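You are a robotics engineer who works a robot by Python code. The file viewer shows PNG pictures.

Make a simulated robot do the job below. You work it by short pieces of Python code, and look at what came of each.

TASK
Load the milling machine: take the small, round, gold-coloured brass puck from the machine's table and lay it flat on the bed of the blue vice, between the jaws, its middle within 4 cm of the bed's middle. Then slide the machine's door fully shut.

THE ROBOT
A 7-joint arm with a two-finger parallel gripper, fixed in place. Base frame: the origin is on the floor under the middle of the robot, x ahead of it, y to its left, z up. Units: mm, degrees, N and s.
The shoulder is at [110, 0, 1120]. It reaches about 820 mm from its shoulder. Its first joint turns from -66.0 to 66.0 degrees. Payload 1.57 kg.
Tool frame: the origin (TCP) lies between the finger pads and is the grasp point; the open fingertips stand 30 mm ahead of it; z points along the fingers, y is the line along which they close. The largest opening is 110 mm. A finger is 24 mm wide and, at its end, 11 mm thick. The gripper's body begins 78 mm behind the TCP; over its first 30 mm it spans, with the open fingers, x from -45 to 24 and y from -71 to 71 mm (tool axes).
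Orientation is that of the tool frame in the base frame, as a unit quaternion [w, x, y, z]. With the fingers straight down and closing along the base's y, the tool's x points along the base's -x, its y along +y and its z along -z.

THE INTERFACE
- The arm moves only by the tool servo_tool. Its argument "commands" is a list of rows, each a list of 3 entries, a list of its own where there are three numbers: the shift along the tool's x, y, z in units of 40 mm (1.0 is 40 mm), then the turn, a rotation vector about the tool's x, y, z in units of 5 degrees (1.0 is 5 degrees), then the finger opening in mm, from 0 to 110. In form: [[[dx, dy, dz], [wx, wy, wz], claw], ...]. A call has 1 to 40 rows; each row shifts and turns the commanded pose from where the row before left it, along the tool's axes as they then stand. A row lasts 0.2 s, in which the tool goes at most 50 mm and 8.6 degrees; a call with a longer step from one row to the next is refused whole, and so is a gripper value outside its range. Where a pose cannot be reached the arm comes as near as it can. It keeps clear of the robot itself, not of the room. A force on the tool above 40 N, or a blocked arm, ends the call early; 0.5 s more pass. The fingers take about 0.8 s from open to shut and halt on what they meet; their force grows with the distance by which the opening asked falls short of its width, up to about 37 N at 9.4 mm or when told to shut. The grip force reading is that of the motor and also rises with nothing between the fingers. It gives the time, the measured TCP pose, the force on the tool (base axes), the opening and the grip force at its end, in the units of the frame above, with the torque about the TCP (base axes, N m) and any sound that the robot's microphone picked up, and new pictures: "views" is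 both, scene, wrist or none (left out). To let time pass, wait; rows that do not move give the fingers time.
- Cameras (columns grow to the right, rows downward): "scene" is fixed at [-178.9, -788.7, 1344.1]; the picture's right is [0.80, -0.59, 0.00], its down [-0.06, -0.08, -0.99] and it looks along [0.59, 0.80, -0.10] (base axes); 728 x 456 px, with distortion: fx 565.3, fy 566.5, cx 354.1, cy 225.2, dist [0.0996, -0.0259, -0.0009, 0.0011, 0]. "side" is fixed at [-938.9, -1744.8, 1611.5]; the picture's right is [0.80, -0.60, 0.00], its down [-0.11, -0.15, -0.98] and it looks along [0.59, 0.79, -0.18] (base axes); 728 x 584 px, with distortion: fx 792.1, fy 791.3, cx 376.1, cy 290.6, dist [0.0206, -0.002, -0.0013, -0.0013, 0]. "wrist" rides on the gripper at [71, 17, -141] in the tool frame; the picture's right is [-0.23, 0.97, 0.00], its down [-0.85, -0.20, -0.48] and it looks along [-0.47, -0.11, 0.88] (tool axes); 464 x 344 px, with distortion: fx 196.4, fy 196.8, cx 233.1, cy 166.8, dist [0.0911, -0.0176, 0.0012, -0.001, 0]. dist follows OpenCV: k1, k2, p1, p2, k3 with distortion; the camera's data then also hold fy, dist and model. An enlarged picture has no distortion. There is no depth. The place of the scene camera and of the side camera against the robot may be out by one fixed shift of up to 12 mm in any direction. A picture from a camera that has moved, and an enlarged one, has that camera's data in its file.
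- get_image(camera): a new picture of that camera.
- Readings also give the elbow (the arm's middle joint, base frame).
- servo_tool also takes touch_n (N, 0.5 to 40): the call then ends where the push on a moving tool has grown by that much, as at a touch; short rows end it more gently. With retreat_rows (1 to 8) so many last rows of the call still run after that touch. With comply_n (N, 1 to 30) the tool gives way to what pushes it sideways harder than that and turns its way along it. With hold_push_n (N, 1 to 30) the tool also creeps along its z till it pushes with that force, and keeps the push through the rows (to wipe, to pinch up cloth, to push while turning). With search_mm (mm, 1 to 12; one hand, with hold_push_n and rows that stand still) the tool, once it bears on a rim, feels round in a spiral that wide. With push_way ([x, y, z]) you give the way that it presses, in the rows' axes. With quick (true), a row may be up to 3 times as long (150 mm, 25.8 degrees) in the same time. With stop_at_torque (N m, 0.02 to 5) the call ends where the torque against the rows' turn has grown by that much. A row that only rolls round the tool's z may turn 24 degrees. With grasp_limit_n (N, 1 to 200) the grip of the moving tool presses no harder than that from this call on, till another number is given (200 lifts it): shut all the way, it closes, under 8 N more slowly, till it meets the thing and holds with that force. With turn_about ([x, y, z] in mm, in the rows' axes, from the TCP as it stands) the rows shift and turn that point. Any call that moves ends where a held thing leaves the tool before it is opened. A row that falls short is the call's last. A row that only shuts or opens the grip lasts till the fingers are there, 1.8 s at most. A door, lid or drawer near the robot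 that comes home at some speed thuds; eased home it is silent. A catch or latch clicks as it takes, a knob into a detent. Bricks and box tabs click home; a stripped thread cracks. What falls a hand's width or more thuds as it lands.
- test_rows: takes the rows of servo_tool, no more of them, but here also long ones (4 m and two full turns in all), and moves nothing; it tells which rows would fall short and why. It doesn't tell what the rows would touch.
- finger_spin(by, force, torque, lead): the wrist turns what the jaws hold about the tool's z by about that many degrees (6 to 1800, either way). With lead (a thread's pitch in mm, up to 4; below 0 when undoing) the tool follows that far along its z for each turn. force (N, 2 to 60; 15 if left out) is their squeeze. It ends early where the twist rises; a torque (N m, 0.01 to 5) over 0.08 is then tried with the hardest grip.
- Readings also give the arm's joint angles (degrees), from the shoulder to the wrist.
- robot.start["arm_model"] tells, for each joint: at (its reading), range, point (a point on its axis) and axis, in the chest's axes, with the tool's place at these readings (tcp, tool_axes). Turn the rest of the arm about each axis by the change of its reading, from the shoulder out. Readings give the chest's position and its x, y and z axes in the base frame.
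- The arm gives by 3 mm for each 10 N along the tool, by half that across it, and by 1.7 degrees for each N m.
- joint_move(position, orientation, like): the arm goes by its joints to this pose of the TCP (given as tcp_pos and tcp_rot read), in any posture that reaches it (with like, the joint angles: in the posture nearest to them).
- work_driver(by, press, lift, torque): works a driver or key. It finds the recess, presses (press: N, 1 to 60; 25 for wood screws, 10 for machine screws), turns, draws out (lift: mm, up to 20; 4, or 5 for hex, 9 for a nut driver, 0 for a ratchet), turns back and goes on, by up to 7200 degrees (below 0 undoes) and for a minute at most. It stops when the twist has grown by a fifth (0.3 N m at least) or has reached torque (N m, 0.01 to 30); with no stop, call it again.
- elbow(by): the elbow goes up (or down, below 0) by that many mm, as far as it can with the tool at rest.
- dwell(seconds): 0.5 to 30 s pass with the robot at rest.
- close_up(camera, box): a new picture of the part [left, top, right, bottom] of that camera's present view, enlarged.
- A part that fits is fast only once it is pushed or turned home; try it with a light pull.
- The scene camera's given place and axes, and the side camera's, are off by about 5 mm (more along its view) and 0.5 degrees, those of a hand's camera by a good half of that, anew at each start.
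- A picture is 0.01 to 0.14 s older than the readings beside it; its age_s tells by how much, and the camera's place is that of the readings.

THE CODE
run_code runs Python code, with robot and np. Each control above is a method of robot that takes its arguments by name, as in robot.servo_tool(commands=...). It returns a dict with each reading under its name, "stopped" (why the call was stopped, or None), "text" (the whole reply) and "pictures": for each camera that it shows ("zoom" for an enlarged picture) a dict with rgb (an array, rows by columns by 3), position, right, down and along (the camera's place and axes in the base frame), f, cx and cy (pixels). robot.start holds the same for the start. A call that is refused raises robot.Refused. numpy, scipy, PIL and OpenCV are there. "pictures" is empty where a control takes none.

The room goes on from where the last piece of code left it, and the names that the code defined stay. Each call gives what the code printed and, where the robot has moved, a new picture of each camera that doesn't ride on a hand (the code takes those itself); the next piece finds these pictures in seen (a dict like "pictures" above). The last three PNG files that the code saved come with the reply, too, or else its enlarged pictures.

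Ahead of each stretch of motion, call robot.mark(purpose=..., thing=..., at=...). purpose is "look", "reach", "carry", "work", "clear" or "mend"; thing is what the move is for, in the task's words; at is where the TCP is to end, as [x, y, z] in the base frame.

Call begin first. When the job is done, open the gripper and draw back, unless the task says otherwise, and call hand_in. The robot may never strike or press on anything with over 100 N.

Request:
begin()

```text
The code runs in /workdir/runs/start0.
time: 0.0
tcp_pos: [255.3, -149.3, 1341.0]
tcp_rot: [0.0, 0.0, 1.0, 0.001]
wrist_force: [-0.1, 0.8, -0.1]
moment: [-0.01, 0.02, 0.01]
width: 110.2
finger_force: 0.1
joint angles: [22.8, -6.8, -8.2, 73.8, -1.0, 112.9, -31.3]
elbow: [95.6, 2.3, 1454.7]
chest position: [109.8, -0.3, 1120.9]
chest axes: [[1.0, -0.0002, 0.0], [0.0002, 1.0, 0.0], [0.0, 0.0, 1.0]]
at 0 s; pictures: scene, side
```

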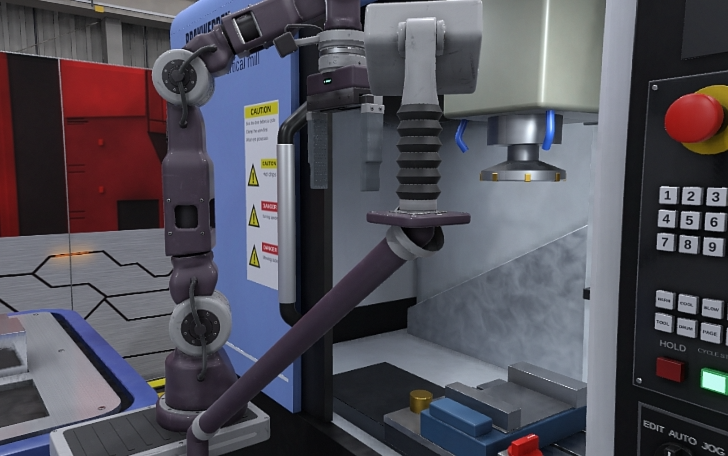

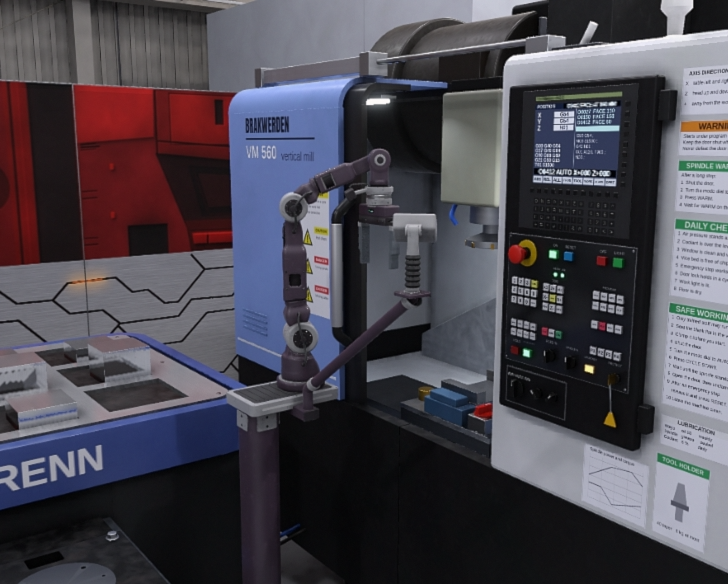

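```python
import json
from PIL import Image
s=robot.start
print(s.keys())
print(s['arm_model'])
for k,p in s['pictures'].items():
    print(k,{a:b for a,b in p.items() if a!='rgb'})
def save(p,name):
    Image.fromarray(np.asarray(p['rgb']).astype('uint8')).save(name)
r=robot.get_image(camera='wrist'); w0=r['pictures']['wrist']; print({a:b for a,b in w0.items() if a!='rgb'})
Image.fromarray(w0['rgb']).resize((928,688),Image.LANCZOS).save('w0.png')
r=robot.close_up(camera='scene',box=[360,330,600,456]); z1=r['pictures']['zoom']; save(z1,'z1.png'); print({a:b for a,b in z1.items() if a!='rgb'})
r=robot.close_up(camera='side',box=[380,350,520,460]); z2=r['pictures']['zoom']; save(z2,'z2.png'); print({a:b for a,b in z2.items() if a!='rgb'})
```

```text
dict_keys(['stopped', 'text', 'time', 'tcp_pos', 'tcp_rot', 'wrist_force', 'moment', 'width', 'finger_force', 'joint angles', 'elbow', 'chest position', 'chest axes', 'pictures', 'arm_model'])
{'at': [22.78, -6.8, -8.16, 73.8, -1.02, 112.93, -31.29], 'range': [[-64.0, 64.0], [-84.0, 118.0], [-147.0, 147.0], [2.0, 147.0], [-164.0, 164.0], [-115.0, 115.0], [-172.0, 172.0]], 'point': [[0.0, 0.0, -114.0], [0.0, 0.0, 0.0], [-11.0, 4.6, 100.2], [-13.8, 1.7, 337.2], [38.3, -30.6, 392.4], [144.6, -149.5, 456.9], [144.6, -149.5, 392.9]], 'axis': [[0.0, 0.0, -1.0], [0.3872, 0.922, 0.0], [-0.1092, 0.0459, 0.993], [0.5133, 0.8581, 0.0168], [0.787, -0.4784, 0.3896], [0.5193, 0.8546, 0.0004], [0.0003, 0.0003, -1.0]], 'slides': [False, False, False, False, False, False, False], 'tcp': [144.6, -149.4, 219.9], 'tool_axes': [[-1.0, 0.0, -0.0003], [0.0, 1.0, 0.0003], [0.0003, 0.0003, -1.0]]}
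scene {'position': array([-178.9, -788.7, 1344.1]), 'right': array([ 0.8045, -0.5939,  0.    ]), 'down': array([-0.0615, -0.0833, -0.9946]), 'along': array([ 0.5907,  0.8002, -0.1036]), 'f': 565.3, 'cx': 354.1, 'cy': 225.2, 'fy': 566.5, 'dist': array([ 0.0996, -0.0259, -0.0009,  0.0011,  0.    ]), 'model': 'radial', 'age_s': 0.064}
wrist {'position': array([ 181.6, -133.7, 1480.7]), 'right': array([2.273e-01, 9.738e-01, 7.000e-04]), 'down': array([ 0.8545, -0.1998,  0.4796]), 'along': array([ 0.4672, -0.1083, -0.8775]), 'f': 196.4, 'cx': 233.1, 'cy': 166.8, 'fy': 196.8, 'dist': array([ 0.0911, -0.0176,  0.0012, -0.001 ,  0.    ]), 'model': 'radial', 'age_s': 0.047}
side {'position': array([ -938.9, -1744.8,  1611.5]), 'right': array([ 0.8009, -0.5988,  0.    ]), 'down': array([-0.1105, -0.1479, -0.9828]), 'along': array([ 0.5885,  0.7872, -0.1846]), 'f': 792.1, 'cx': 376.1, 'cy': 290.6, 'fy': 791.3, 'dist': array([ 0.0206, -0.002 , -0.0013, -0.0013,  0.    ]), 'model': 'radial', 'age_s': 0.061}
{'position': array([ 181.6, -133.7, 1480.7]), 'right': array([2.273e-01, 9.738e-01, 7.000e-04]), 'down': array([ 0.8545, -0.1998,  0.4796]), 'along': array([ 0.4672, -0.1083, -0.8775]), 'f': 196.4, 'cx': 233.1, 'cy': 166.8, 'fy': 196.8, 'dist': array([ 0.0911, -0.0176,  0.0012, -0.001 ,  0.    ]), 'model': 'radial', 'age_s': 0.047}
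{'position': array([-178.9, -788.7, 1344.1]), 'right': array([ 0.8045, -0.5939,  0.    ]), 'down': array([-0.0615, -0.0833, -0.9946]), 'along': array([ 0.5907,  0.8002, -0.1036]), 'f': 1750.9, 'cx': -17.8, 'cy': -257.0, 'age_s': 0.064}
{'position': array([ -938.9, -1744.8,  1611.5]), 'right': array([ 0.8009, -0.5988,  0.    ]), 'down': array([-0.1105, -0.1479, -0.9828]), 'along': array([ 0.5885,  0.7872, -0.1846]), 'f': 4118.0, 'cx': -20.2, 'cy': -305.0, 'age_s': 0.061}
at 0 s; pictures: w0.png, z1.png, z2.png
```

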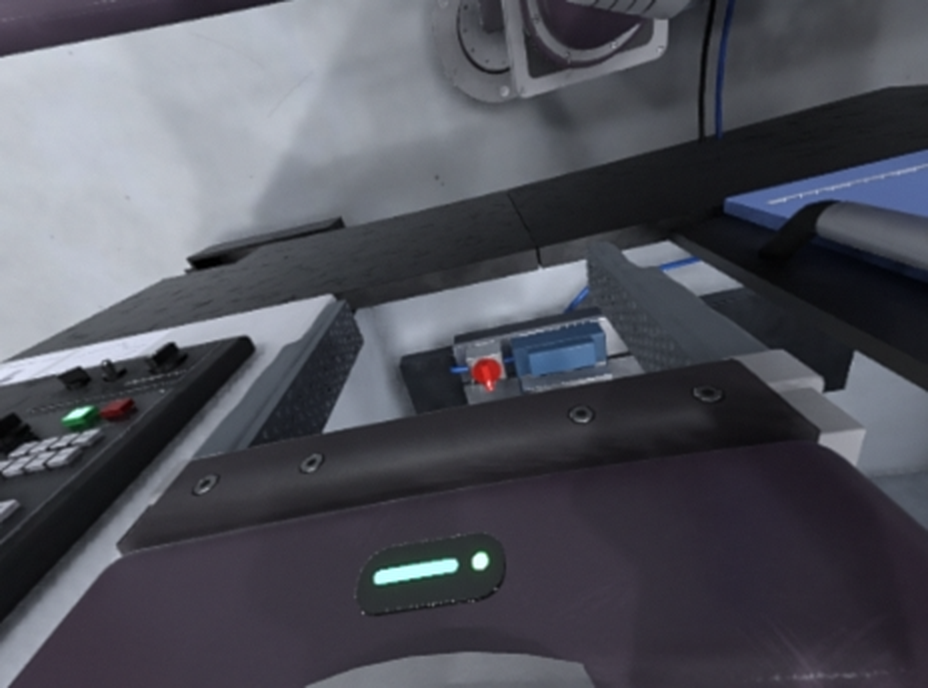

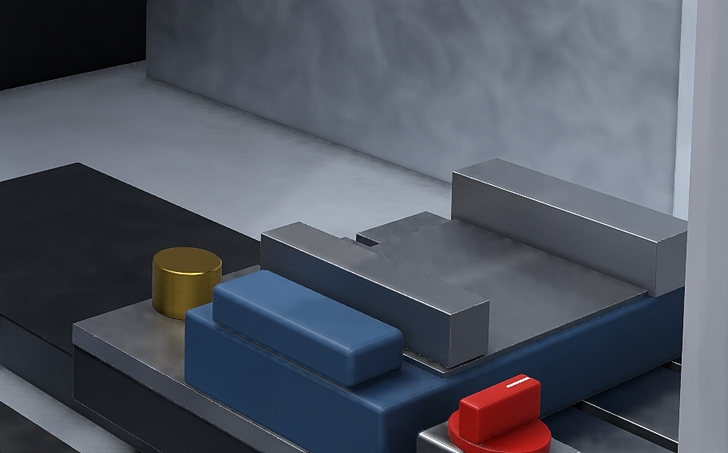

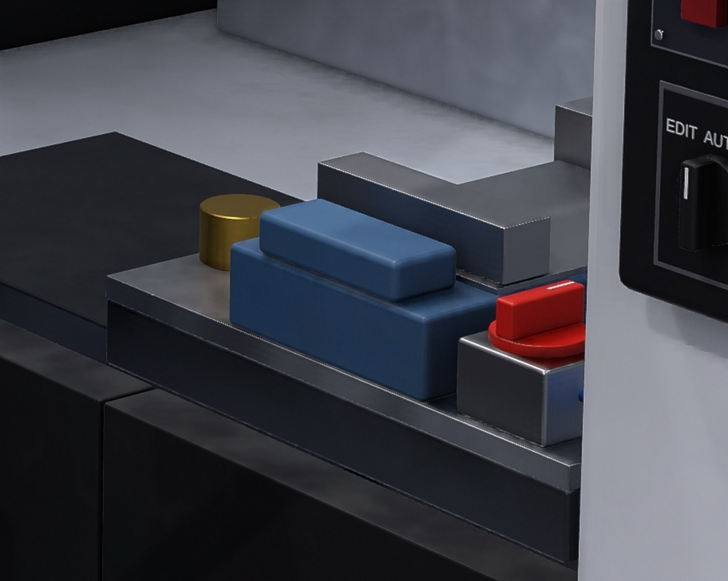

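```python
import cv2
def ray(p,uv):
    u,v=uv
    if 'dist' in p:
        K=np.array([[p['f'],0,p['cx']],[0,p['fy'],p['cy']],[0,0,1]])
        x,y=cv2.undistortPoints(np.array([[[u,v]]],float),K,np.array(p['dist'],float))[0,0]
    else:
        x=(u-p['cx'])/p['f'];y=(v-p['cy'])/p['f']
    d=x*np.array(p['right'])+y*np.array(p['down'])+np.array(p['along'])
    return np.array(p['position'],float),d/np.linalg.norm(d)
def tri(*obs):
    A=np.zeros((3,3));b=np.zeros(3);R=[]
    for p,uv in obs:
        o,d=ray(p,uv);M=np.eye(3)-np.outer(d,d);A+=M;b+=M@o;R.append((o,M))
    X=np.linalg.solve(A,b)
    return X.round(1),[round(float(np.linalg.norm(M@(X-o))),1) for o,M in R]
def proj(p,X):
    q=np.array(X,float)-p['position'];z=q@p['along'];x=q@p['right']/z;y=q@p['down']/z
    if 'dist' in p:
        k1,k2,p1,p2,k3=p['dist'];r2=x*x+y*y;g=1+k1*r2+k2*r2*r2
        x,y=x*g+2*p1*x*y+p2*(r2+2*x*x),y*g+p1*(r2+2*y*y)+2*p2*x*y
        return np.array([p['cx']+p['f']*x,p['cy']+p['fy']*y])
    return np.array([p['cx']+p['f']*x,p['cy']+p['f']*y])
def hit(p,uv,ax,val):
    o,d=ray(p,uv);return (o+d*(val-o[ax])/d[ax]).round(1)
def zoom(cam,box,name):
    z=robot.close_up(camera=cam,box=box)['pictures']['zoom'];save(z,name);return z
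zw=zoom('wrist',[210,130,330,220],'zw.png')
z3=zoom('scene',[230,60,430,360],'z3.png')
z4=zoom('side',[290,160,450,400],'z4.png')
print(zw['rgb'].shape,z3['rgb'].shape,z4['rgb'].shape)
print('puck top',tri((z1,(187,261)),(z2,(240,206))))
print('table corner',tri((z1,(73,323)),(z2,(107,275))))
print('jaw1 FL',tri((z1,(261,232)),(z2,(318,162))))
print('jaw1 BL',tri((z1,(299,222)),(z2,(363,152))))
print('jaw1 FR',tri((z1,(449,315)),(z2,(503,229))))
print('jaw1 BR',tri((z1,(489,301)),(z2,(550,217))))
print('jaw2 FL',tri((z1,(452,171)),(z2,(555,105))))
```

```text
(348, 464, 3) (453, 728, 3) (581, 728, 3)
puck top (array([656. , 107.1, 837.4]), [9.2, 9.2])
table corner (array([615.5, 187.1, 776.1]), [8.3, 8.3])
jaw1 FL (array([620.1,  -2.7, 900.8]), [8.9, 8.9])
jaw1 BL (array([640.5, -18. , 907.3]), [8.6, 8.6])
jaw1 FR (array([ 614.2, -161.9,  902.7]), [7.9, 7.9])
jaw1 BR (array([ 643.5, -168.2,  905.6]), [7.6, 7.6])
jaw2 FL (array([774. , -37.9, 918.1]), [7.9, 7.9])
at 0 s; pictures: zw.png, z3.png, z4.png
```

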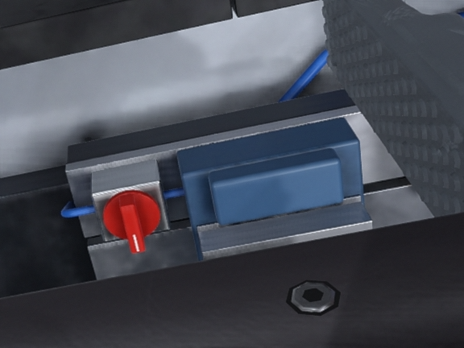

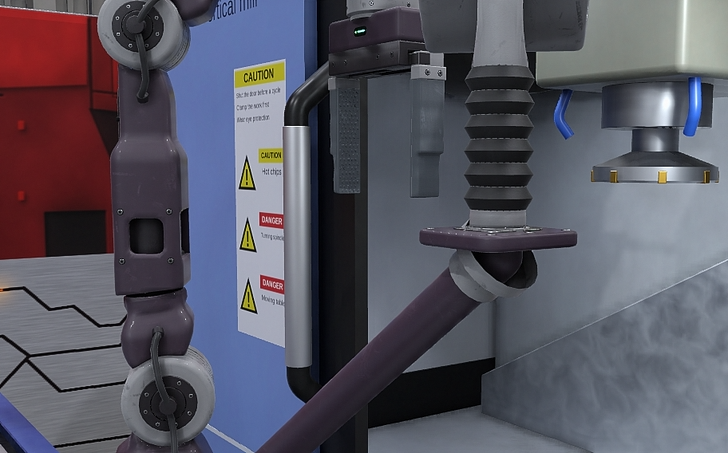

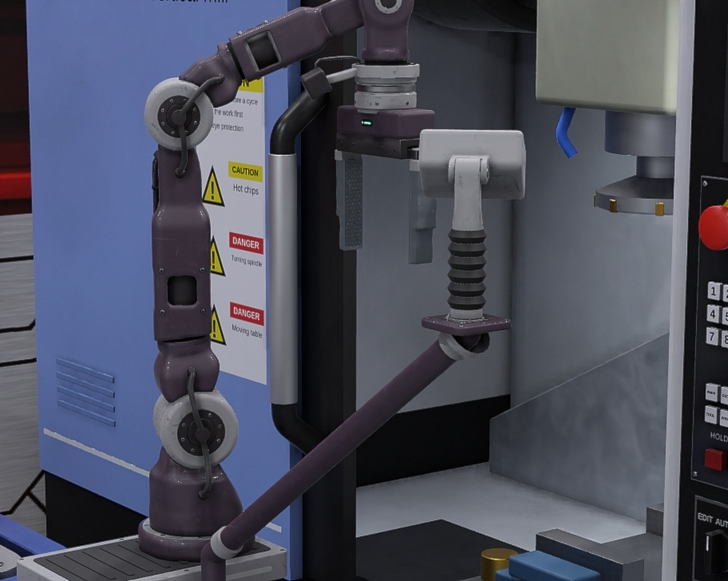

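```python
for nm,a,b,c in [('knob line out',(528,379),(574,283),(137.5,251)),('knob line in',(507,386),(548,289),(135,235)),
   ('jaw1 FL',(261,232),(318,162),(372,220)),('jaw1 FR',(449,315),(503,229),(202,251))]:
    print(nm,tri((z1,a),(zw,c)),tri((z2,b),(zw,c)),tri((z1,a),(z2,b),(zw,c)))
S=s['pictures']['scene'];D=s['pictures']['side']
print('handle top',tri((z3,(296,126)),(z4,(283,154))),'bottom',tri((z3,(298,366)),(z4,(285,403))))
print('head plate',tri((z3,(498,236)),(z4,(467,322))))
print('cutter',tri((z3,(655,176)),(z4,(648,207))))
print('finger L tip',tri((z3,(347,193)),(z4,(351,249))),'R',tri((z3,(425,197)),(z4,(420,263))))
for y in(-149.3+60,-149.3-60):
    print(proj(z3,[255.3,y,1311]),proj(z4,[255.3,y,1311]))
print('shoulder',proj(z3,[110,0,1120]),proj(z4,[110,0,1120]))
zw2=zoom('wrist',[330,50,464,170],'zw2.png')
z5=zoom('side',[220,20,580,300],'z5.png')
z6=zoom('side',[220,300,560,520],'z6.png')
```

```text
knob line out (array([ 641.4, -196.3,  872.1]), [6.9, 6.9]) (array([ 634.7, -192.1,  869.6]), [1.1, 1.1]) (array([ 637.9, -195.1,  872. ]), [10.0, 6.0, 4.0])
knob line in (array([ 622.4, -195.2,  872.7]), [7.7, 7.7]) (array([ 615.6, -190.8,  869.5]), [0.8, 0.8]) (array([ 619.1, -194. ,  872.2]), [10.8, 6.2, 4.7])
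jaw1 FL (array([647. ,  25.9, 887.6]), [9.1, 9.1]) (array([641.1,  31. , 882.6]), [0.0, 0.0]) (array([644.9,  27.4, 885.9]), [12.2, 6.1, 6.1])
jaw1 FR (array([ 645.7, -134.9,  886.9]), [7.9, 7.9]) (array([ 638.8, -130.5,  883.7]), [0.7, 0.7]) (array([ 642.3, -133.8,  886.5]), [11.0, 6.2, 4.9])
handle top (array([ 353. ,  162.9, 1381.3]), [8.4, 8.4]) bottom (array([ 452.4,  325.4, 1030.1]), [4.7, 4.7])
head plate (array([  51.9, -541. , 1314. ]), [0.4, 0.4])
cutter (array([ 610.8, -188. , 1327.6]), [2.3, 2.3])
finger L tip (array([ 238.7, -131.5, 1311. ]), [6.9, 6.9]) R (array([ 203.5, -292.3, 1316.9]), [4.9, 4.9])
[330.99615904 194.34468358] [346.16399666 240.02978106]
[406.70701278 198.99085914] [414.63923204 253.68868803]
shoulder [153.83789361 394.82961314] [190.0484083 416.2702588]
at 0 s; pictures: zw2.png, z5.png, z6.png
```

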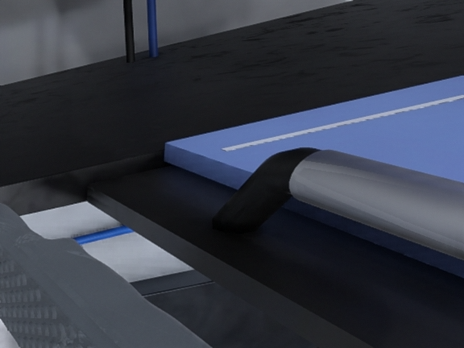

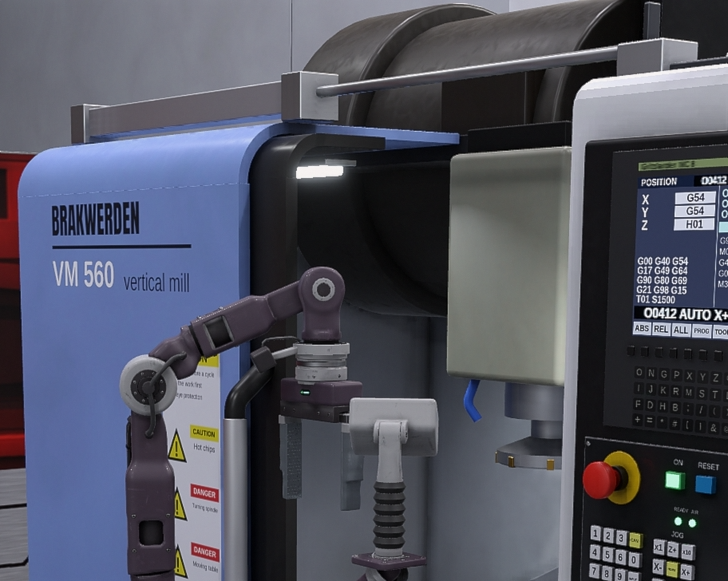

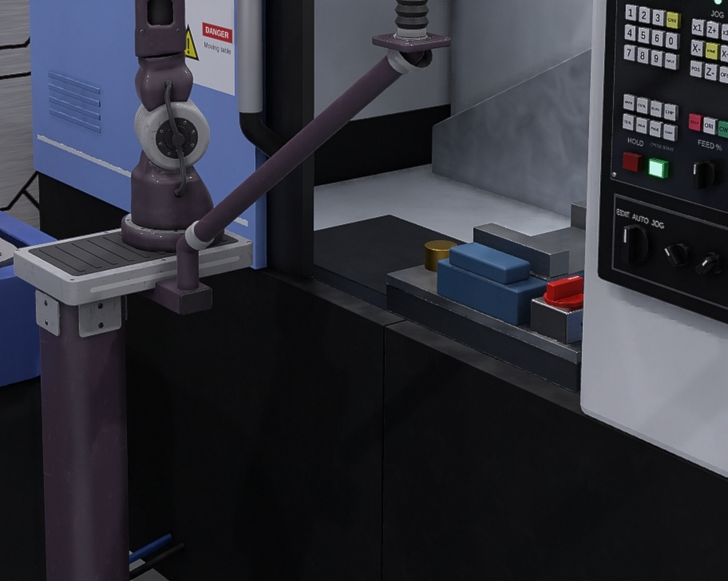

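```python
print('handle bottom',tri((z4,(285,403)),(zw2,(305,172))),tri((z3,(298,366)),(zw2,(305,172))))
print('blue corner bottom',tri((z6,(254,269)),(zw2,(165,143))), tri((z6,(267,266)),(zw2,(164,160))))
print('door corner bottom',tri((z6,(300,281)),(zw2,(89,188))), tri((z6,(314,277)),(zw2,(87,201))))
z7=zoom('scene',[290,85,411,205],'z7.png')
z8=zoom('side',[330,180,451,277],'z8.png')
z9=zoom('scene',[400,380,460,420],'z9.png')
```

```text
handle bottom (array([ 359.2,  191.5, 1064. ]), [3.1, 3.1]) (array([ 358.8,  178.7, 1077.2]), [8.8, 8.8])
blue corner bottom (array([394.9, 236.5, 813.3]), [0.7, 0.7]) (array([414.7, 234.9, 814.4]), [2.7, 2.7])
door corner bottom (array([425.8, 159.5, 809.7]), [1.7, 1.7]) (array([442.1, 153.7, 813.7]), [1.9, 1.9])
at 0 s; pictures: z7.png, z8.png, z9.png
```

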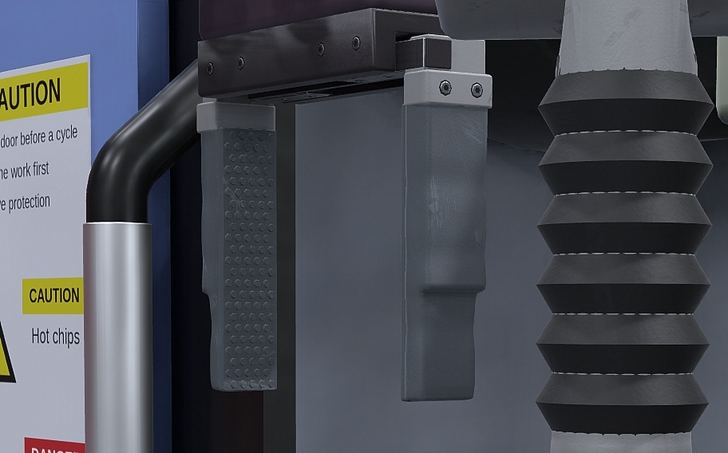

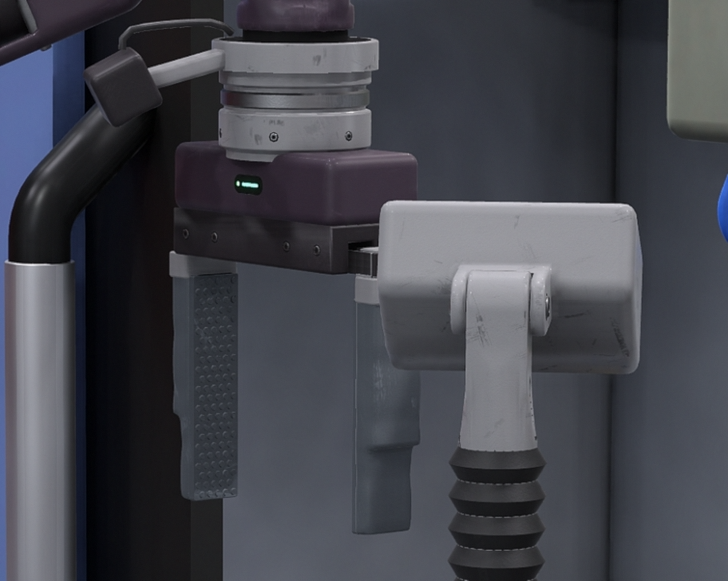

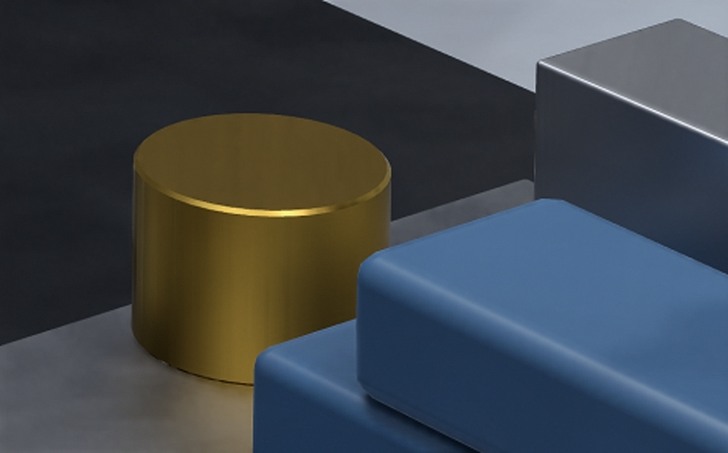

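```python
from scipy.optimize import least_squares
from scipy.spatial.transform import Rotation as Rot
def camname(p):
    if abs(p['position'][0]+178.9)<1 and abs(p['position'][1]+788.7)<1: return 'scene'
    if abs(p['position'][0]+938.9)<1: return 'side'
    return 'wrist'
def corr(p,c):
    n=camname(p);q=dict(p)
    B=np.array([p['right'],p['down'],p['along']],float).T
    u,_,vt=np.linalg.svd(B);B=u@vt
    i={'scene':0,'side':6,'wrist':12}[n]
    B2=B@Rot.from_rotvec(np.radians(c[i+3:i+6])).as_matrix()
    q['position']=np.array(p['position'])+B@c[i:i+3]+(c[18:21] if n!='wrist' else 0)
    q['right'],q['down'],q['along']=B2.T
    return q
known=[([243.3,-94.2,1311],[(z7,(222,390)),(z8,(194,500))]),([267.3,-94.2,1311],[(z7,(277,389)),(z8,(237,497))]),
       ([243.3,-204.4,1311],[(z7,(402,400)),(z8,(353,532))]),([267.3,-215.4,1311],[(z7,(474,399)),(z8,(411,530))])]
pts={'kout':[(z1,(528,379)),(z2,(574,283)),(zw,(137.5,251))],'kin':[(z1,(507,386)),(z2,(548,289)),(zw,(135,235))],
 'j1FL':[(z1,(261,232)),(z2,(318,162)),(zw,(372,220))],'j1FR':[(z1,(449,315)),(z2,(503,229)),(zw,(202,251))],
 'j1BL':[(z1,(299,222)),(z2,(363,152))],'j1BR':[(z1,(489,301)),(z2,(550,217))],'j2FL':[(z1,(452,171)),(z2,(555,105))],
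 'j2FLb':[(z1,(451,219)),(z2,(555,161))],'j1FRb':[(z1,(448,368)),(z2,(502,285))],
 'tabFL':[(z1,(73,323)),(z2,(107,275))],'tabFR':[(z2,(570,465)),(zw,(67,165))],
 'puck':[(z9,(262,163)),(z2,(240,206))],
 'hb':[(z3,(298,365)),(z4,(285,402)),(zw2,(305,172))],'ht':[(z7,(117,223)),(z8,(40,262))],
 'bc':[(z6,(254,269)),(zw2,(165,143))],'dc':[(z6,(300,281)),(zw2,(89,188))]}
names=list(pts)
def bundle(pts,known,cons):
    names=list(pts)
    x0=np.concatenate([np.zeros(21)]+[tri(*pts[n])[0] for n in names])
    sig=np.array([4,4,7,.4,.4,.4]*2+[2.5,2.5,4,.25,.25,.25]+[6,6,6])
    def res(x):
        c=x[:21];P={n:x[21+3*i:24+3*i] for i,n in enumerate(names)};r=list(c/sig)
        cache={}
        def C(p):
            if id(p) not in cache: cache[id(p)]=corr(p,c)
            return cache[id(p)]
        for X,ob in known:
            for p,uv in ob: r+=list((proj(C(p),X)-uv)/3)
        for n in names:
            for p,uv in pts[n]: r+=list((proj(C(p),P[n])-uv)/(4 if n=='hb' and camname(p)=='wrist' else 1.5))
        r+=cons(P)
        return np.array(r)
    o=least_squares(res,x0)
    cov=np.linalg.inv(o.jac.T@o.jac);sd=np.sqrt(np.diag(cov))
    print('cost',o.cost,'cam',o.x[:21].round(2))
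    P={n:o.x[21+3*i:24+3*i] for i,n in enumerate(names)}
    for i,n in enumerate(names): print(n,P[n].round(1),sd[21+3*i:24+3*i].round(1))
    return o.x[:21],P
def cons(P):
    r=[]
    for n in['j1FR','j1BL','j1BR','j2FL']: r.append((P[n][2]-P['j1FL'][2])/.3)
    e=P['j1FL']-P['j1FR'];e=e/np.linalg.norm(e)
    for a,b in[('j1BL','j1FL'),('j1BR','j1FR'),('j2FL','j1FL')]: r.append((P[a]-P[b])@e/.5)
    r+=list((P['j2FLb']-P['j2FL'])[:2]/.3)+list((P['j1FRb']-P['j1FR'])[:2]/.3)+list((P['hb']-P['ht'])[:2]/.3)
    r.append((P['tabFL'][2]-P['tabFR'][2])/.3); r.append((P['kin'][2]-P['kout'][2])/.3)
    return r
cc,P=bundle(pts,known,cons)
Z1=corr(z1,cc);Z9=corr(z9,cc)
zt=P['j1FL'][2];zb=P['j2FLb'][2];ztab=P['tabFL'][2]
print('j2FR',hit(Z1,(657,241),2,zt),'j2BL',hit(Z1,(497,158),2,zt),'j2FRb',hit(Z1,(655,297),2,zb))
print('bed',[hit(Z1,u,2,zb) for u in[(356,233),(427,211),(380,243),(345,237),(648,292),(445,372)]])
print('puck base',hit(Z9,(260,331),2,ztab),hit(Z9,(131,329),2,ztab),hit(Z9,(260,384),2,ztab))
```

```text
cost 19.35973143259809 cam [-0.26  2.91  2.77  0.05 -0.53 -0.05 -3.17 -3.47 -0.3   0.12  0.16  0.01
  0.43  1.02 -2.4  -0.06  0.09 -0.21 -4.66  6.68  0.99]
kout [ 629.4 -189.3  879.6] [3.9 3.2 2.8]
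kin [ 611.2 -188.1  879.6] [3.8 3.2 2.8]
j1FL [634.3  30.  894.4] [4.  3.9 2.8]
j1FR [ 633.9 -128.8  894.3] [3.9 3.3 2.8]
j1BL [670.7  29.8 894.3] [4.2 3.9 2.8]
j1BR [ 670.1 -129.   894.3] [4.2 3.4 2.8]
j2FL [832.   29.8 894.5] [5.  4.  2.8]
j2FLb [832.   29.8 859. ] [5.  4.  3.2]
j1FRb [ 633.9 -128.8  861. ] [3.9 3.3 2.9]
tabFL [569.6 148.8 805.2] [4.3 5.3 3.2]
tabFR [ 568.1 -248.9  805.2] [3.8 3.3 3.2]
puck [649.1 117.1 842.4] [8.8 9.4 5.4]
hb [ 354.7  186.7 1076.8] [3.2 5.  2.5]
ht [ 354.7  186.7 1384.4] [3.2 5.  1.2]
bc [389.8 232.3 826.1] [3.7 5.4 4.3]
dc [421.1 156.  822.4] [3.8 4.8 4.2]
j2FR [ 836.9 -134.8  894.4] j2BL [884.8  31.1 894.4] j2FRb [ 830.3 -139.2  859. ]
bed [array([754.4,  52.7, 859. ]), array([830.2,  51.2, 859. ]), array([754.1,  29.9, 859. ]), array([742.3,  52.2, 859. ]), array([ 833.6, -131.8,  859. ]), array([ 631.9, -128.4,  859. ])]
puck base [654.5 122.9 805.2] [634.7 138.3 805.2] [638.1 105.1 805.2]
at 0 s; pictures: none, as the robot has not moved
```

```python
am=s['arm_model'];CH=np.array(s['chest position'])
def fk(q):
    Rm=np.eye(3);t=np.zeros(3);pp=[]
    for i in range(7):
        a=np.array(am['axis'][i]);a=a/np.linalg.norm(a);p=np.array(am['point'][i])
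        pp.append(Rm@p+t+CH)
        Ri=Rot.from_rotvec(a*np.radians(q[i]-am['at'][i])).as_matrix()
        t=Rm@(p-Ri@p)+t;Rm=Rm@Ri
    return Rm@np.array(am['tcp'])+t+CH,Rm@np.array(am['tool_axes']).T,pp
def q2R(q): return Rot.from_quat([q[1],q[2],q[3],q[0]]).as_matrix()
def R2q(Rm):
    x,y,z,w=Rot.from_matrix(Rm).as_quat();return [w,x,y,z]
R0=np.diag([-1.,1,-1])
def ori(tilt,yaw): return Rot.from_euler('z',yaw,degrees=True).as_matrix()@Rot.from_euler('y',-tilt,degrees=True).as_matrix()@R0
last=s
def pose(): return np.array(last['tcp_pos'],float),q2R(last['tcp_rot'])
def rows_from(poses,p=None,Rm=None):
    if p is None: p,Rm=pose()
    rows=[]
    for p2,R2,g in poses:
        d=Rm.T@(np.array(p2)-p)/40;w=np.degrees(Rot.from_matrix(Rm.T@R2).as_rotvec())/5
        rows.append([[float(v) for v in d],[float(v) for v in w],float(g)]);p,Rm=np.array(p2,float),R2
    return rows
def slerp(Ra,Rb,u): return Ra@Rot.from_rotvec(u*Rot.from_matrix(Ra.T@Rb).as_rotvec()).as_matrix()
def ease(n):
    v=np.array([min(1,(i+.7)/3,(n-1-i+.7)/3) for i in range(n)]);return np.cumsum(v)/v.sum()
def line(p2,R2,g,n,g0=None):
    p,Rm=pose();g0=g if g0 is None else g0
    return [(p+(np.array(p2)-p)*u,slerp(Rm,R2,u),g0+(g-g0)*u) for u in ease(n)]
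def go(poses,**kw):
    global last
    last=robot.servo_tool(commands=rows_from(poses),**kw);print(last['text']);return last
Rg=ori(25,12);print(Rg.round(2))
pg=np.array([650,120,843.]);pre=pg-95*Rg[:,2]
t=robot.test_rows(commands=rows_from([(pre,Rg,80),(pg,Rg,80),(pg+[0,0,115],Rg,80),([750,-50,958],ori(25,0),80),([750,-50,897],ori(25,0),80)]));print(t['text'])
Z2=corr(z2,cc);Z3=corr(z3,cc);Z4=corr(z4,cc);Z5=corr(z5,cc);Z6=corr(z6,cc);SS=corr(S,cc);DD=corr(D,cc);W0=corr(w0,cc)
print('cutter insert',tri((Z3,(614,176)),(Z4,(613,206))),tri((Z3,(662,177)),(Z4,(660,208))))
print('nozzle',tri((Z3,(569,137)),(Z4,(573,156))))
print('white panel bottom corner',tri((Z6,(580,407)),(W0,(166,147))), hit(Z6,(580,407),0,390),hit(SS,(588,400),0,390),hit(SS,(588,400),0,440))
print('estop',tri((SS,(692,119)),(DD,(515,254))), 'hold btn',tri((SS,(669,369)),(DD,(514,350)),(W0,(59,205))),'green',tri((SS,(714,381)),(DD,(527,353)),(W0,(40,208))))
print('puck dia',258/Z9['f']*((P['puck']-Z9['position'])@Z9['along']))
print('handle dia',67/z7['f']*((P['ht']-Z9['position'])@Z9['along']))
z10=zoom('scene',[540,60,728,456],'z10.png')
```

```text
[[-0.89 -0.21  0.41]
 [-0.19  0.98  0.09]
 [-0.42  0.   -0.91]]
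every row is in reach
cutter insert (array([ 675.5,  -54.5, 1321.6]), [0.3, 0.3]) (array([ 709.3, -101.2, 1321. ]), [0.1, 0.1])
nozzle (array([ 701.4,   47. , 1372.9]), [0.6, 0.6])
white panel bottom corner (array([ 397.3, -425.7,  833. ]), [0.6, 0.6]) [ 390.  -432.   836.7] [ 390.  -431.1 1083.6] [ 440.  -400.6 1061. ]
estop (array([ 326. , -549. , 1378.9]), [0.1, 0.1]) hold btn (array([ 359.8, -527. , 1155. ]), [0.6, 3.1, 3.6]) green (array([ 358.9, -564.7, 1155.8]), [1.2, 1.7, 2.4])
puck dia 49.83568681988718
handle dia 33.79274015393407
at 0 s; pictures: scene, side, z10.png
```

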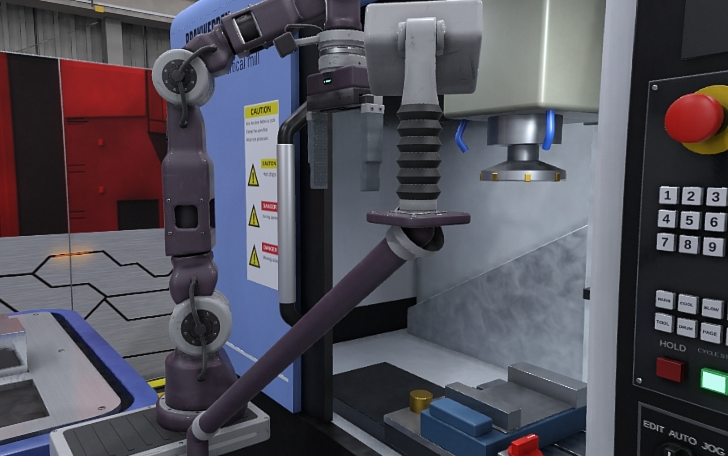

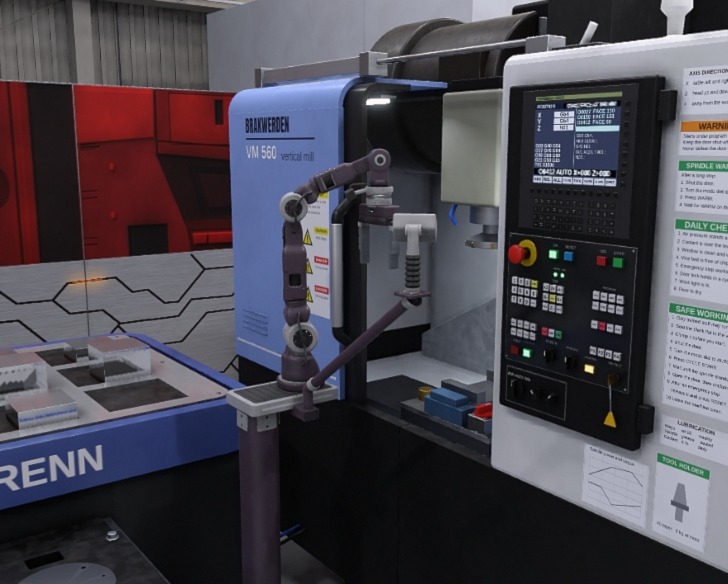

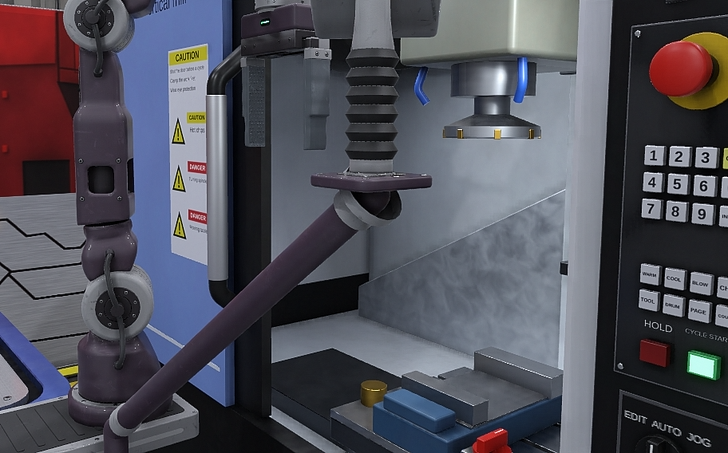

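```python
robot.mark(purpose='reach',thing='brass puck',at=[650,120,843])
go(line(pre,Rg,84,18,110))
w1=robot.get_image(camera='wrist')['pictures']['wrist']
Image.fromarray(w1['rgb']).resize((928,688),Image.LANCZOS).save('w1.png')
u=proj(w1,[650,120,830]);print(u)
zw3=zoom('wrist',[int(u[0]-60),int(u[1]-45),int(u[0]+60),int(u[1]+45)],'zw3.png')
```

```text
time: 4.1
tcp_pos: [610.7, 111.4, 927.5]
tcp_rot: [0.214, -0.101, 0.971, 0.022]
wrist_force: [0.2, 0.1, 0.0]
moment: [0.02, 0.01, 0.01]
width: 84.9
finger_force: 0.0
joint angles: [-20.4, 45.7, -2.6, 106.4, -19.7, 3.5, 26.6]
elbow: [354.9, 85.7, 1335.6]
joints allow a turn about the tool's z of: [220.0, -270.0]
chest position: [109.8, -0.3, 1120.9]
chest axes: [[1.0, 0.0, 0.0], [0.0, 1.0, 0.0], [0.0, 0.0, 1.0]]
[233.31433853 122.96848714]
at 4 s; pictures: scene, side, w1.png, zw3.png
```

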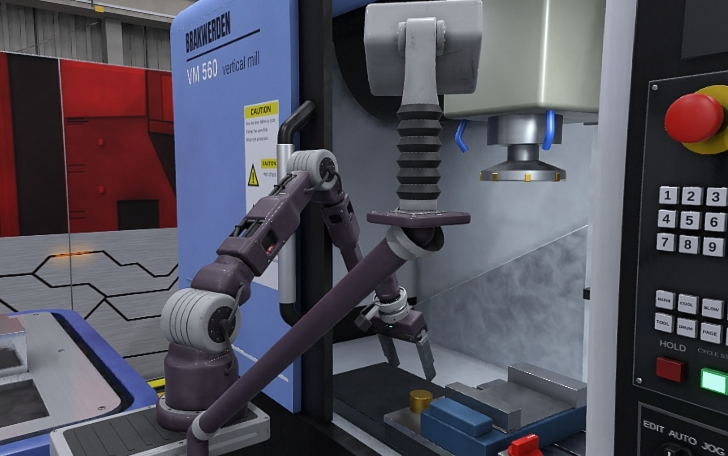

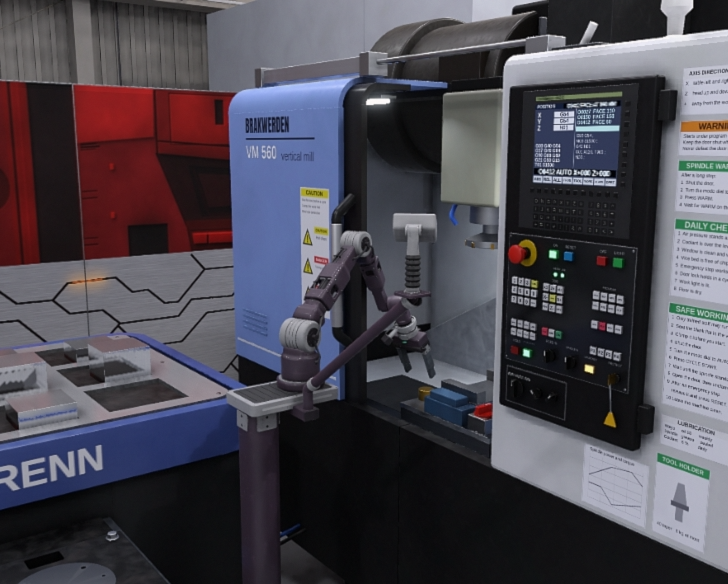

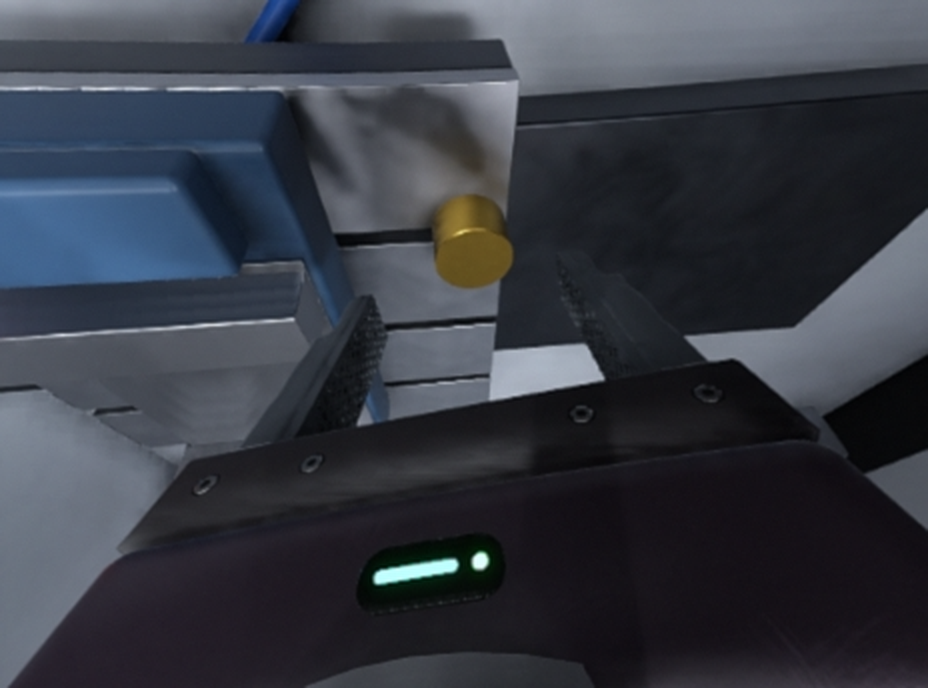

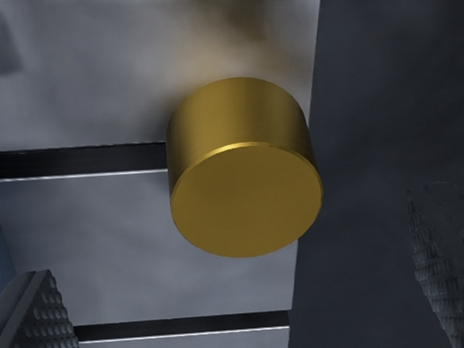

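```python
zw4=zoom('wrist',[90,100,210,190],'zw4.png')
z11=zoom('scene',[340,290,480,420],'z11.png')
z12=zoom('side',[300,190,420,310],'z12.png')
```

```text
at 4 s; pictures: zw4.png, z11.png, z12.png
```

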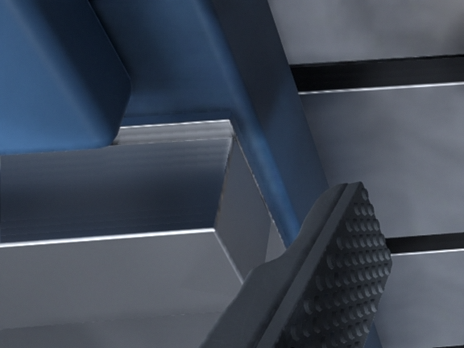

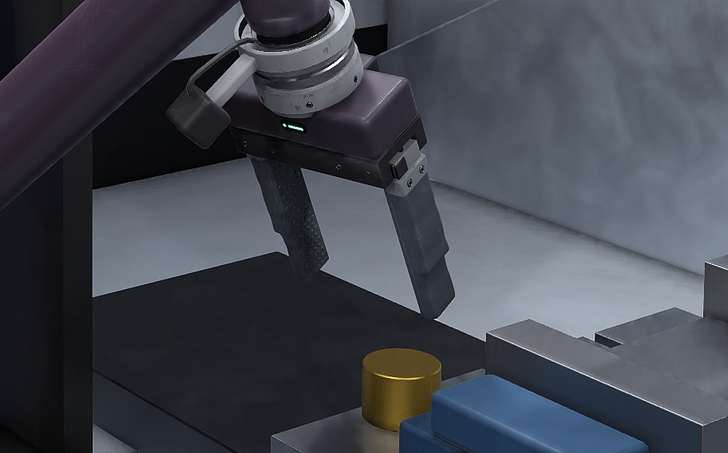

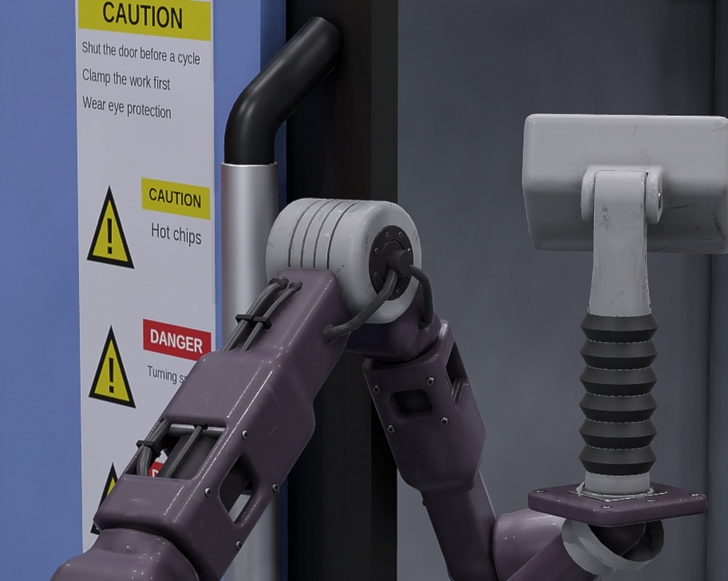

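```python
p,Rm=pose();h=last['width']/2
T=lambda v:p+Rm@np.array(v,float)
for v,nm in [([12,h,30],'L in x+'),([-12,h,30],'L in x-'),([12,-h,30],'R in x+'),([-12,-h-11,30],'R out x-')]:
    print(nm,proj(corr(z11,cc),T(v)).round(),proj(corr(zw4,cc),T(v)).round(),proj(corr(zw3,cc),T(v)).round())
pts['puck'].append((zw3,(246,200)))
pts['j1FL'].append((zw4,(215,230)));pts['j1BL'].append((zw4,(264,319)));pts['j1BL'].pop()
pts['tabFL'].append((w1,(259,40)))
known2=known+[(T([12,h,30]),[(z11,(309,281))]),(T([-12,h,30]),[(z11,(329,257))]),(T([-12,-h-11,30]),[(z11,(456,295))]),(T([12,-h,30]),[(z11,(421,315))])]
cc,P=bundle(pts,known2,cons)
W=corr(zw3,cc)
print('puck edges',[hit(W,u,2,P['puck'][2]-.7) for u in[(170,203),(323,195),(246,143),(244,257)]])
o,d=ray(W,(240,77));print('front base', [hit(W,(240,77),2,z) for z in(800,805,810)])
def ik(pt,Rt,q0,wq=1e-2):
    lo=np.array(am['range'])[:,0];hi=np.array(am['range'])[:,1]
    def f(q):
        a,b,_=fk(q);return np.concatenate([a-pt,300*Rot.from_matrix(b.T@Rt).as_rotvec(),wq*(q-q0)])
    o=least_squares(f,np.clip(q0,lo+.01,hi-.01),bounds=(lo,hi));return o.x,np.linalg.norm(o.fun[:6])
q=np.array(last['joint angles']);print(fk(q)[0],fk(q)[2][3],fk(q)[2][5])
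for yaw in(12,20,28):
    qq,e=ik(pg,ori(25,yaw),q);print(yaw,qq.round(),e,fk(qq)[2][3].round(),fk(qq)[2][5].round())
```

```text
L in x+ [310. 281.] [714. 106.] [401. 194.]
L in x- [331. 256.] [725. 199.] [413. 287.]
R in x+ [421. 315.] [363. 181.] [ 51. 269.]
R out x- [458. 293.] [354. 274.] [ 42. 362.]
cost 22.652381820335194 cam [-0.01  3.01  2.77  0.02 -0.53 -0.11 -3.44 -3.85  0.7   0.09  0.18 -0.06
 -0.62  0.89 -0.88 -0.14  0.22 -0.12 -4.17  7.4   1.45]
kout [ 630.2 -189.1  879.9] [2.7 2.3 1.7]
kin [ 612.  -187.9  879.9] [2.7 2.3 1.7]
j1FL [635.6  30.3 894.8] [2.1 2.  1.4]
j1FR [ 634.6 -128.6  894.7] [2.4 2.1 1.4]
j1BL [671.2  29.9 894.7] [2.4 2.1 1.4]
j1BR [ 670.6 -128.9  894.7] [2.7 2.2 1.4]
j2FL [831.9  29.3 895. ] [3.  2.5 1.4]
j2FLb [831.9  29.3 859.6] [3.  2.5 1.8]
j1FRb [ 634.6 -128.6  861.3] [2.4 2.1 1.6]
tabFL [570.  148.3 805.4] [2.3 2.6 1.7]
tabFR [ 569.2 -248.4  805.4] [2.8 2.4 1.8]
puck [655.2 123.5 839. ] [2.3 2.3 1.6]
hb [ 354.6  186.4 1076.7] [2.7 4.  2.1]
ht [ 354.7  186.3 1384.1] [2.7 4.  1. ]
bc [391.5 233.  825.5] [3.1 3.8 3.5]
dc [422.7 156.5 822. ] [3.1 3.4 3.3]
puck edges [array([654.4,  99.1, 838.3]), array([655. , 149. , 838.3]), array([632.4, 123.3, 838.3]), array([681.7, 123.5, 838.3])]
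front base [array([635.3, 125.4, 800. ]), array([632. , 124.8, 805. ]), array([628.7, 124.3, 810. ])]
[610.6206716 110.2092186 927.7168761] [ 353.47326437   89.06232652 1336.61922907] [ 513.24289257   89.96659589 1142.83733318]
12 [-20.  62.  -3.  93. -21.   0.  28.] 0.0005827159408867025 [ 400.  105. 1258.] [ 552.   99. 1058.]
20 [-15.  61.   2.  94. -27.  -0.  22.] 0.0008985643472589325 [ 407.   80. 1260.] [ 556.   86. 1058.]
28 [ -9.  61.   8.  94. -33.   1.  16.] 0.0017571727088512262 [ 413.   52. 1260.] [ 562.   73. 1058.]
at 4 s; pictures: none, as the robot has not moved
```

```python
yaw=23;Rg=ori(25,yaw)
pg=np.array([656-7*np.cos(np.radians(yaw)),124-7*np.sin(np.radians(yaw)),843.5])
robot.mark(purpose='reach',thing='brass puck',at=[float(v) for v in pg.round()])
go(line(pg,Rg,84,8))
p,Rm=pose()
if last['stopped'] is None and np.linalg.norm(p-pg)<4 and np.linalg.norm(last['wrist_force'])<3:
    last=robot.servo_tool(commands=[[[0,0,0],[0,0,0],0]]);print(last['text'])
w2=robot.get_image(camera='wrist')['pictures']['wrist']
Image.fromarray(w2['rgb']).resize((928,688),Image.LANCZOS).save('w2.png')
z13=zoom('scene',[360,330,560,456],'z13.png')
```

```text
time: 6.1
tcp_pos: [648.3, 120.7, 842.5]
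tcp_rot: [0.214, -0.196, 0.956, 0.044]
wrist_force: [-0.8, 0.4, -0.2]
moment: [-0.01, -0.05, 0.02]
width: 84.9
finger_force: 0.1
joint angles: [-12.7, 60.6, 4.4, 94.9, -28.0, -0.4, 18.9]
elbow: [407.8, 68.6, 1261.5]
joints allow a turn about the tool's z of: [230.0, -290.0]
chest position: [109.8, -0.3, 1120.9]
chest axes: [[1.0, 0.0, 0.0], [0.0, 1.0, 0.0], [0.0, 0.0, 1.0]]
time: 7.3
tcp_pos: [648.3, 120.9, 842.7]
tcp_rot: [0.214, -0.196, 0.956, 0.044]
wrist_force: [0.0, -0.9, 0.1]
mean force: [-0.18, 0.12, -0.06]
moment: [0.07, 0.0, 0.04]
width: 49.2
finger_force: 37.4
joint angles: [-12.8, 60.6, 4.3, 95.0, -28.0, -0.5, 18.9]
elbow: [410.4, 71.3, 1263.1]
joints allow a turn about the tool's z of: [230.0, -290.0]
chest position: [109.8, -0.3, 1120.9]
chest axes: [[1.0, 0.0, 0.0], [0.0, 1.0, 0.0], [0.0, 0.0, 1.0]]
at 7 s; pictures: scene, side, w2.png, z13.png
```

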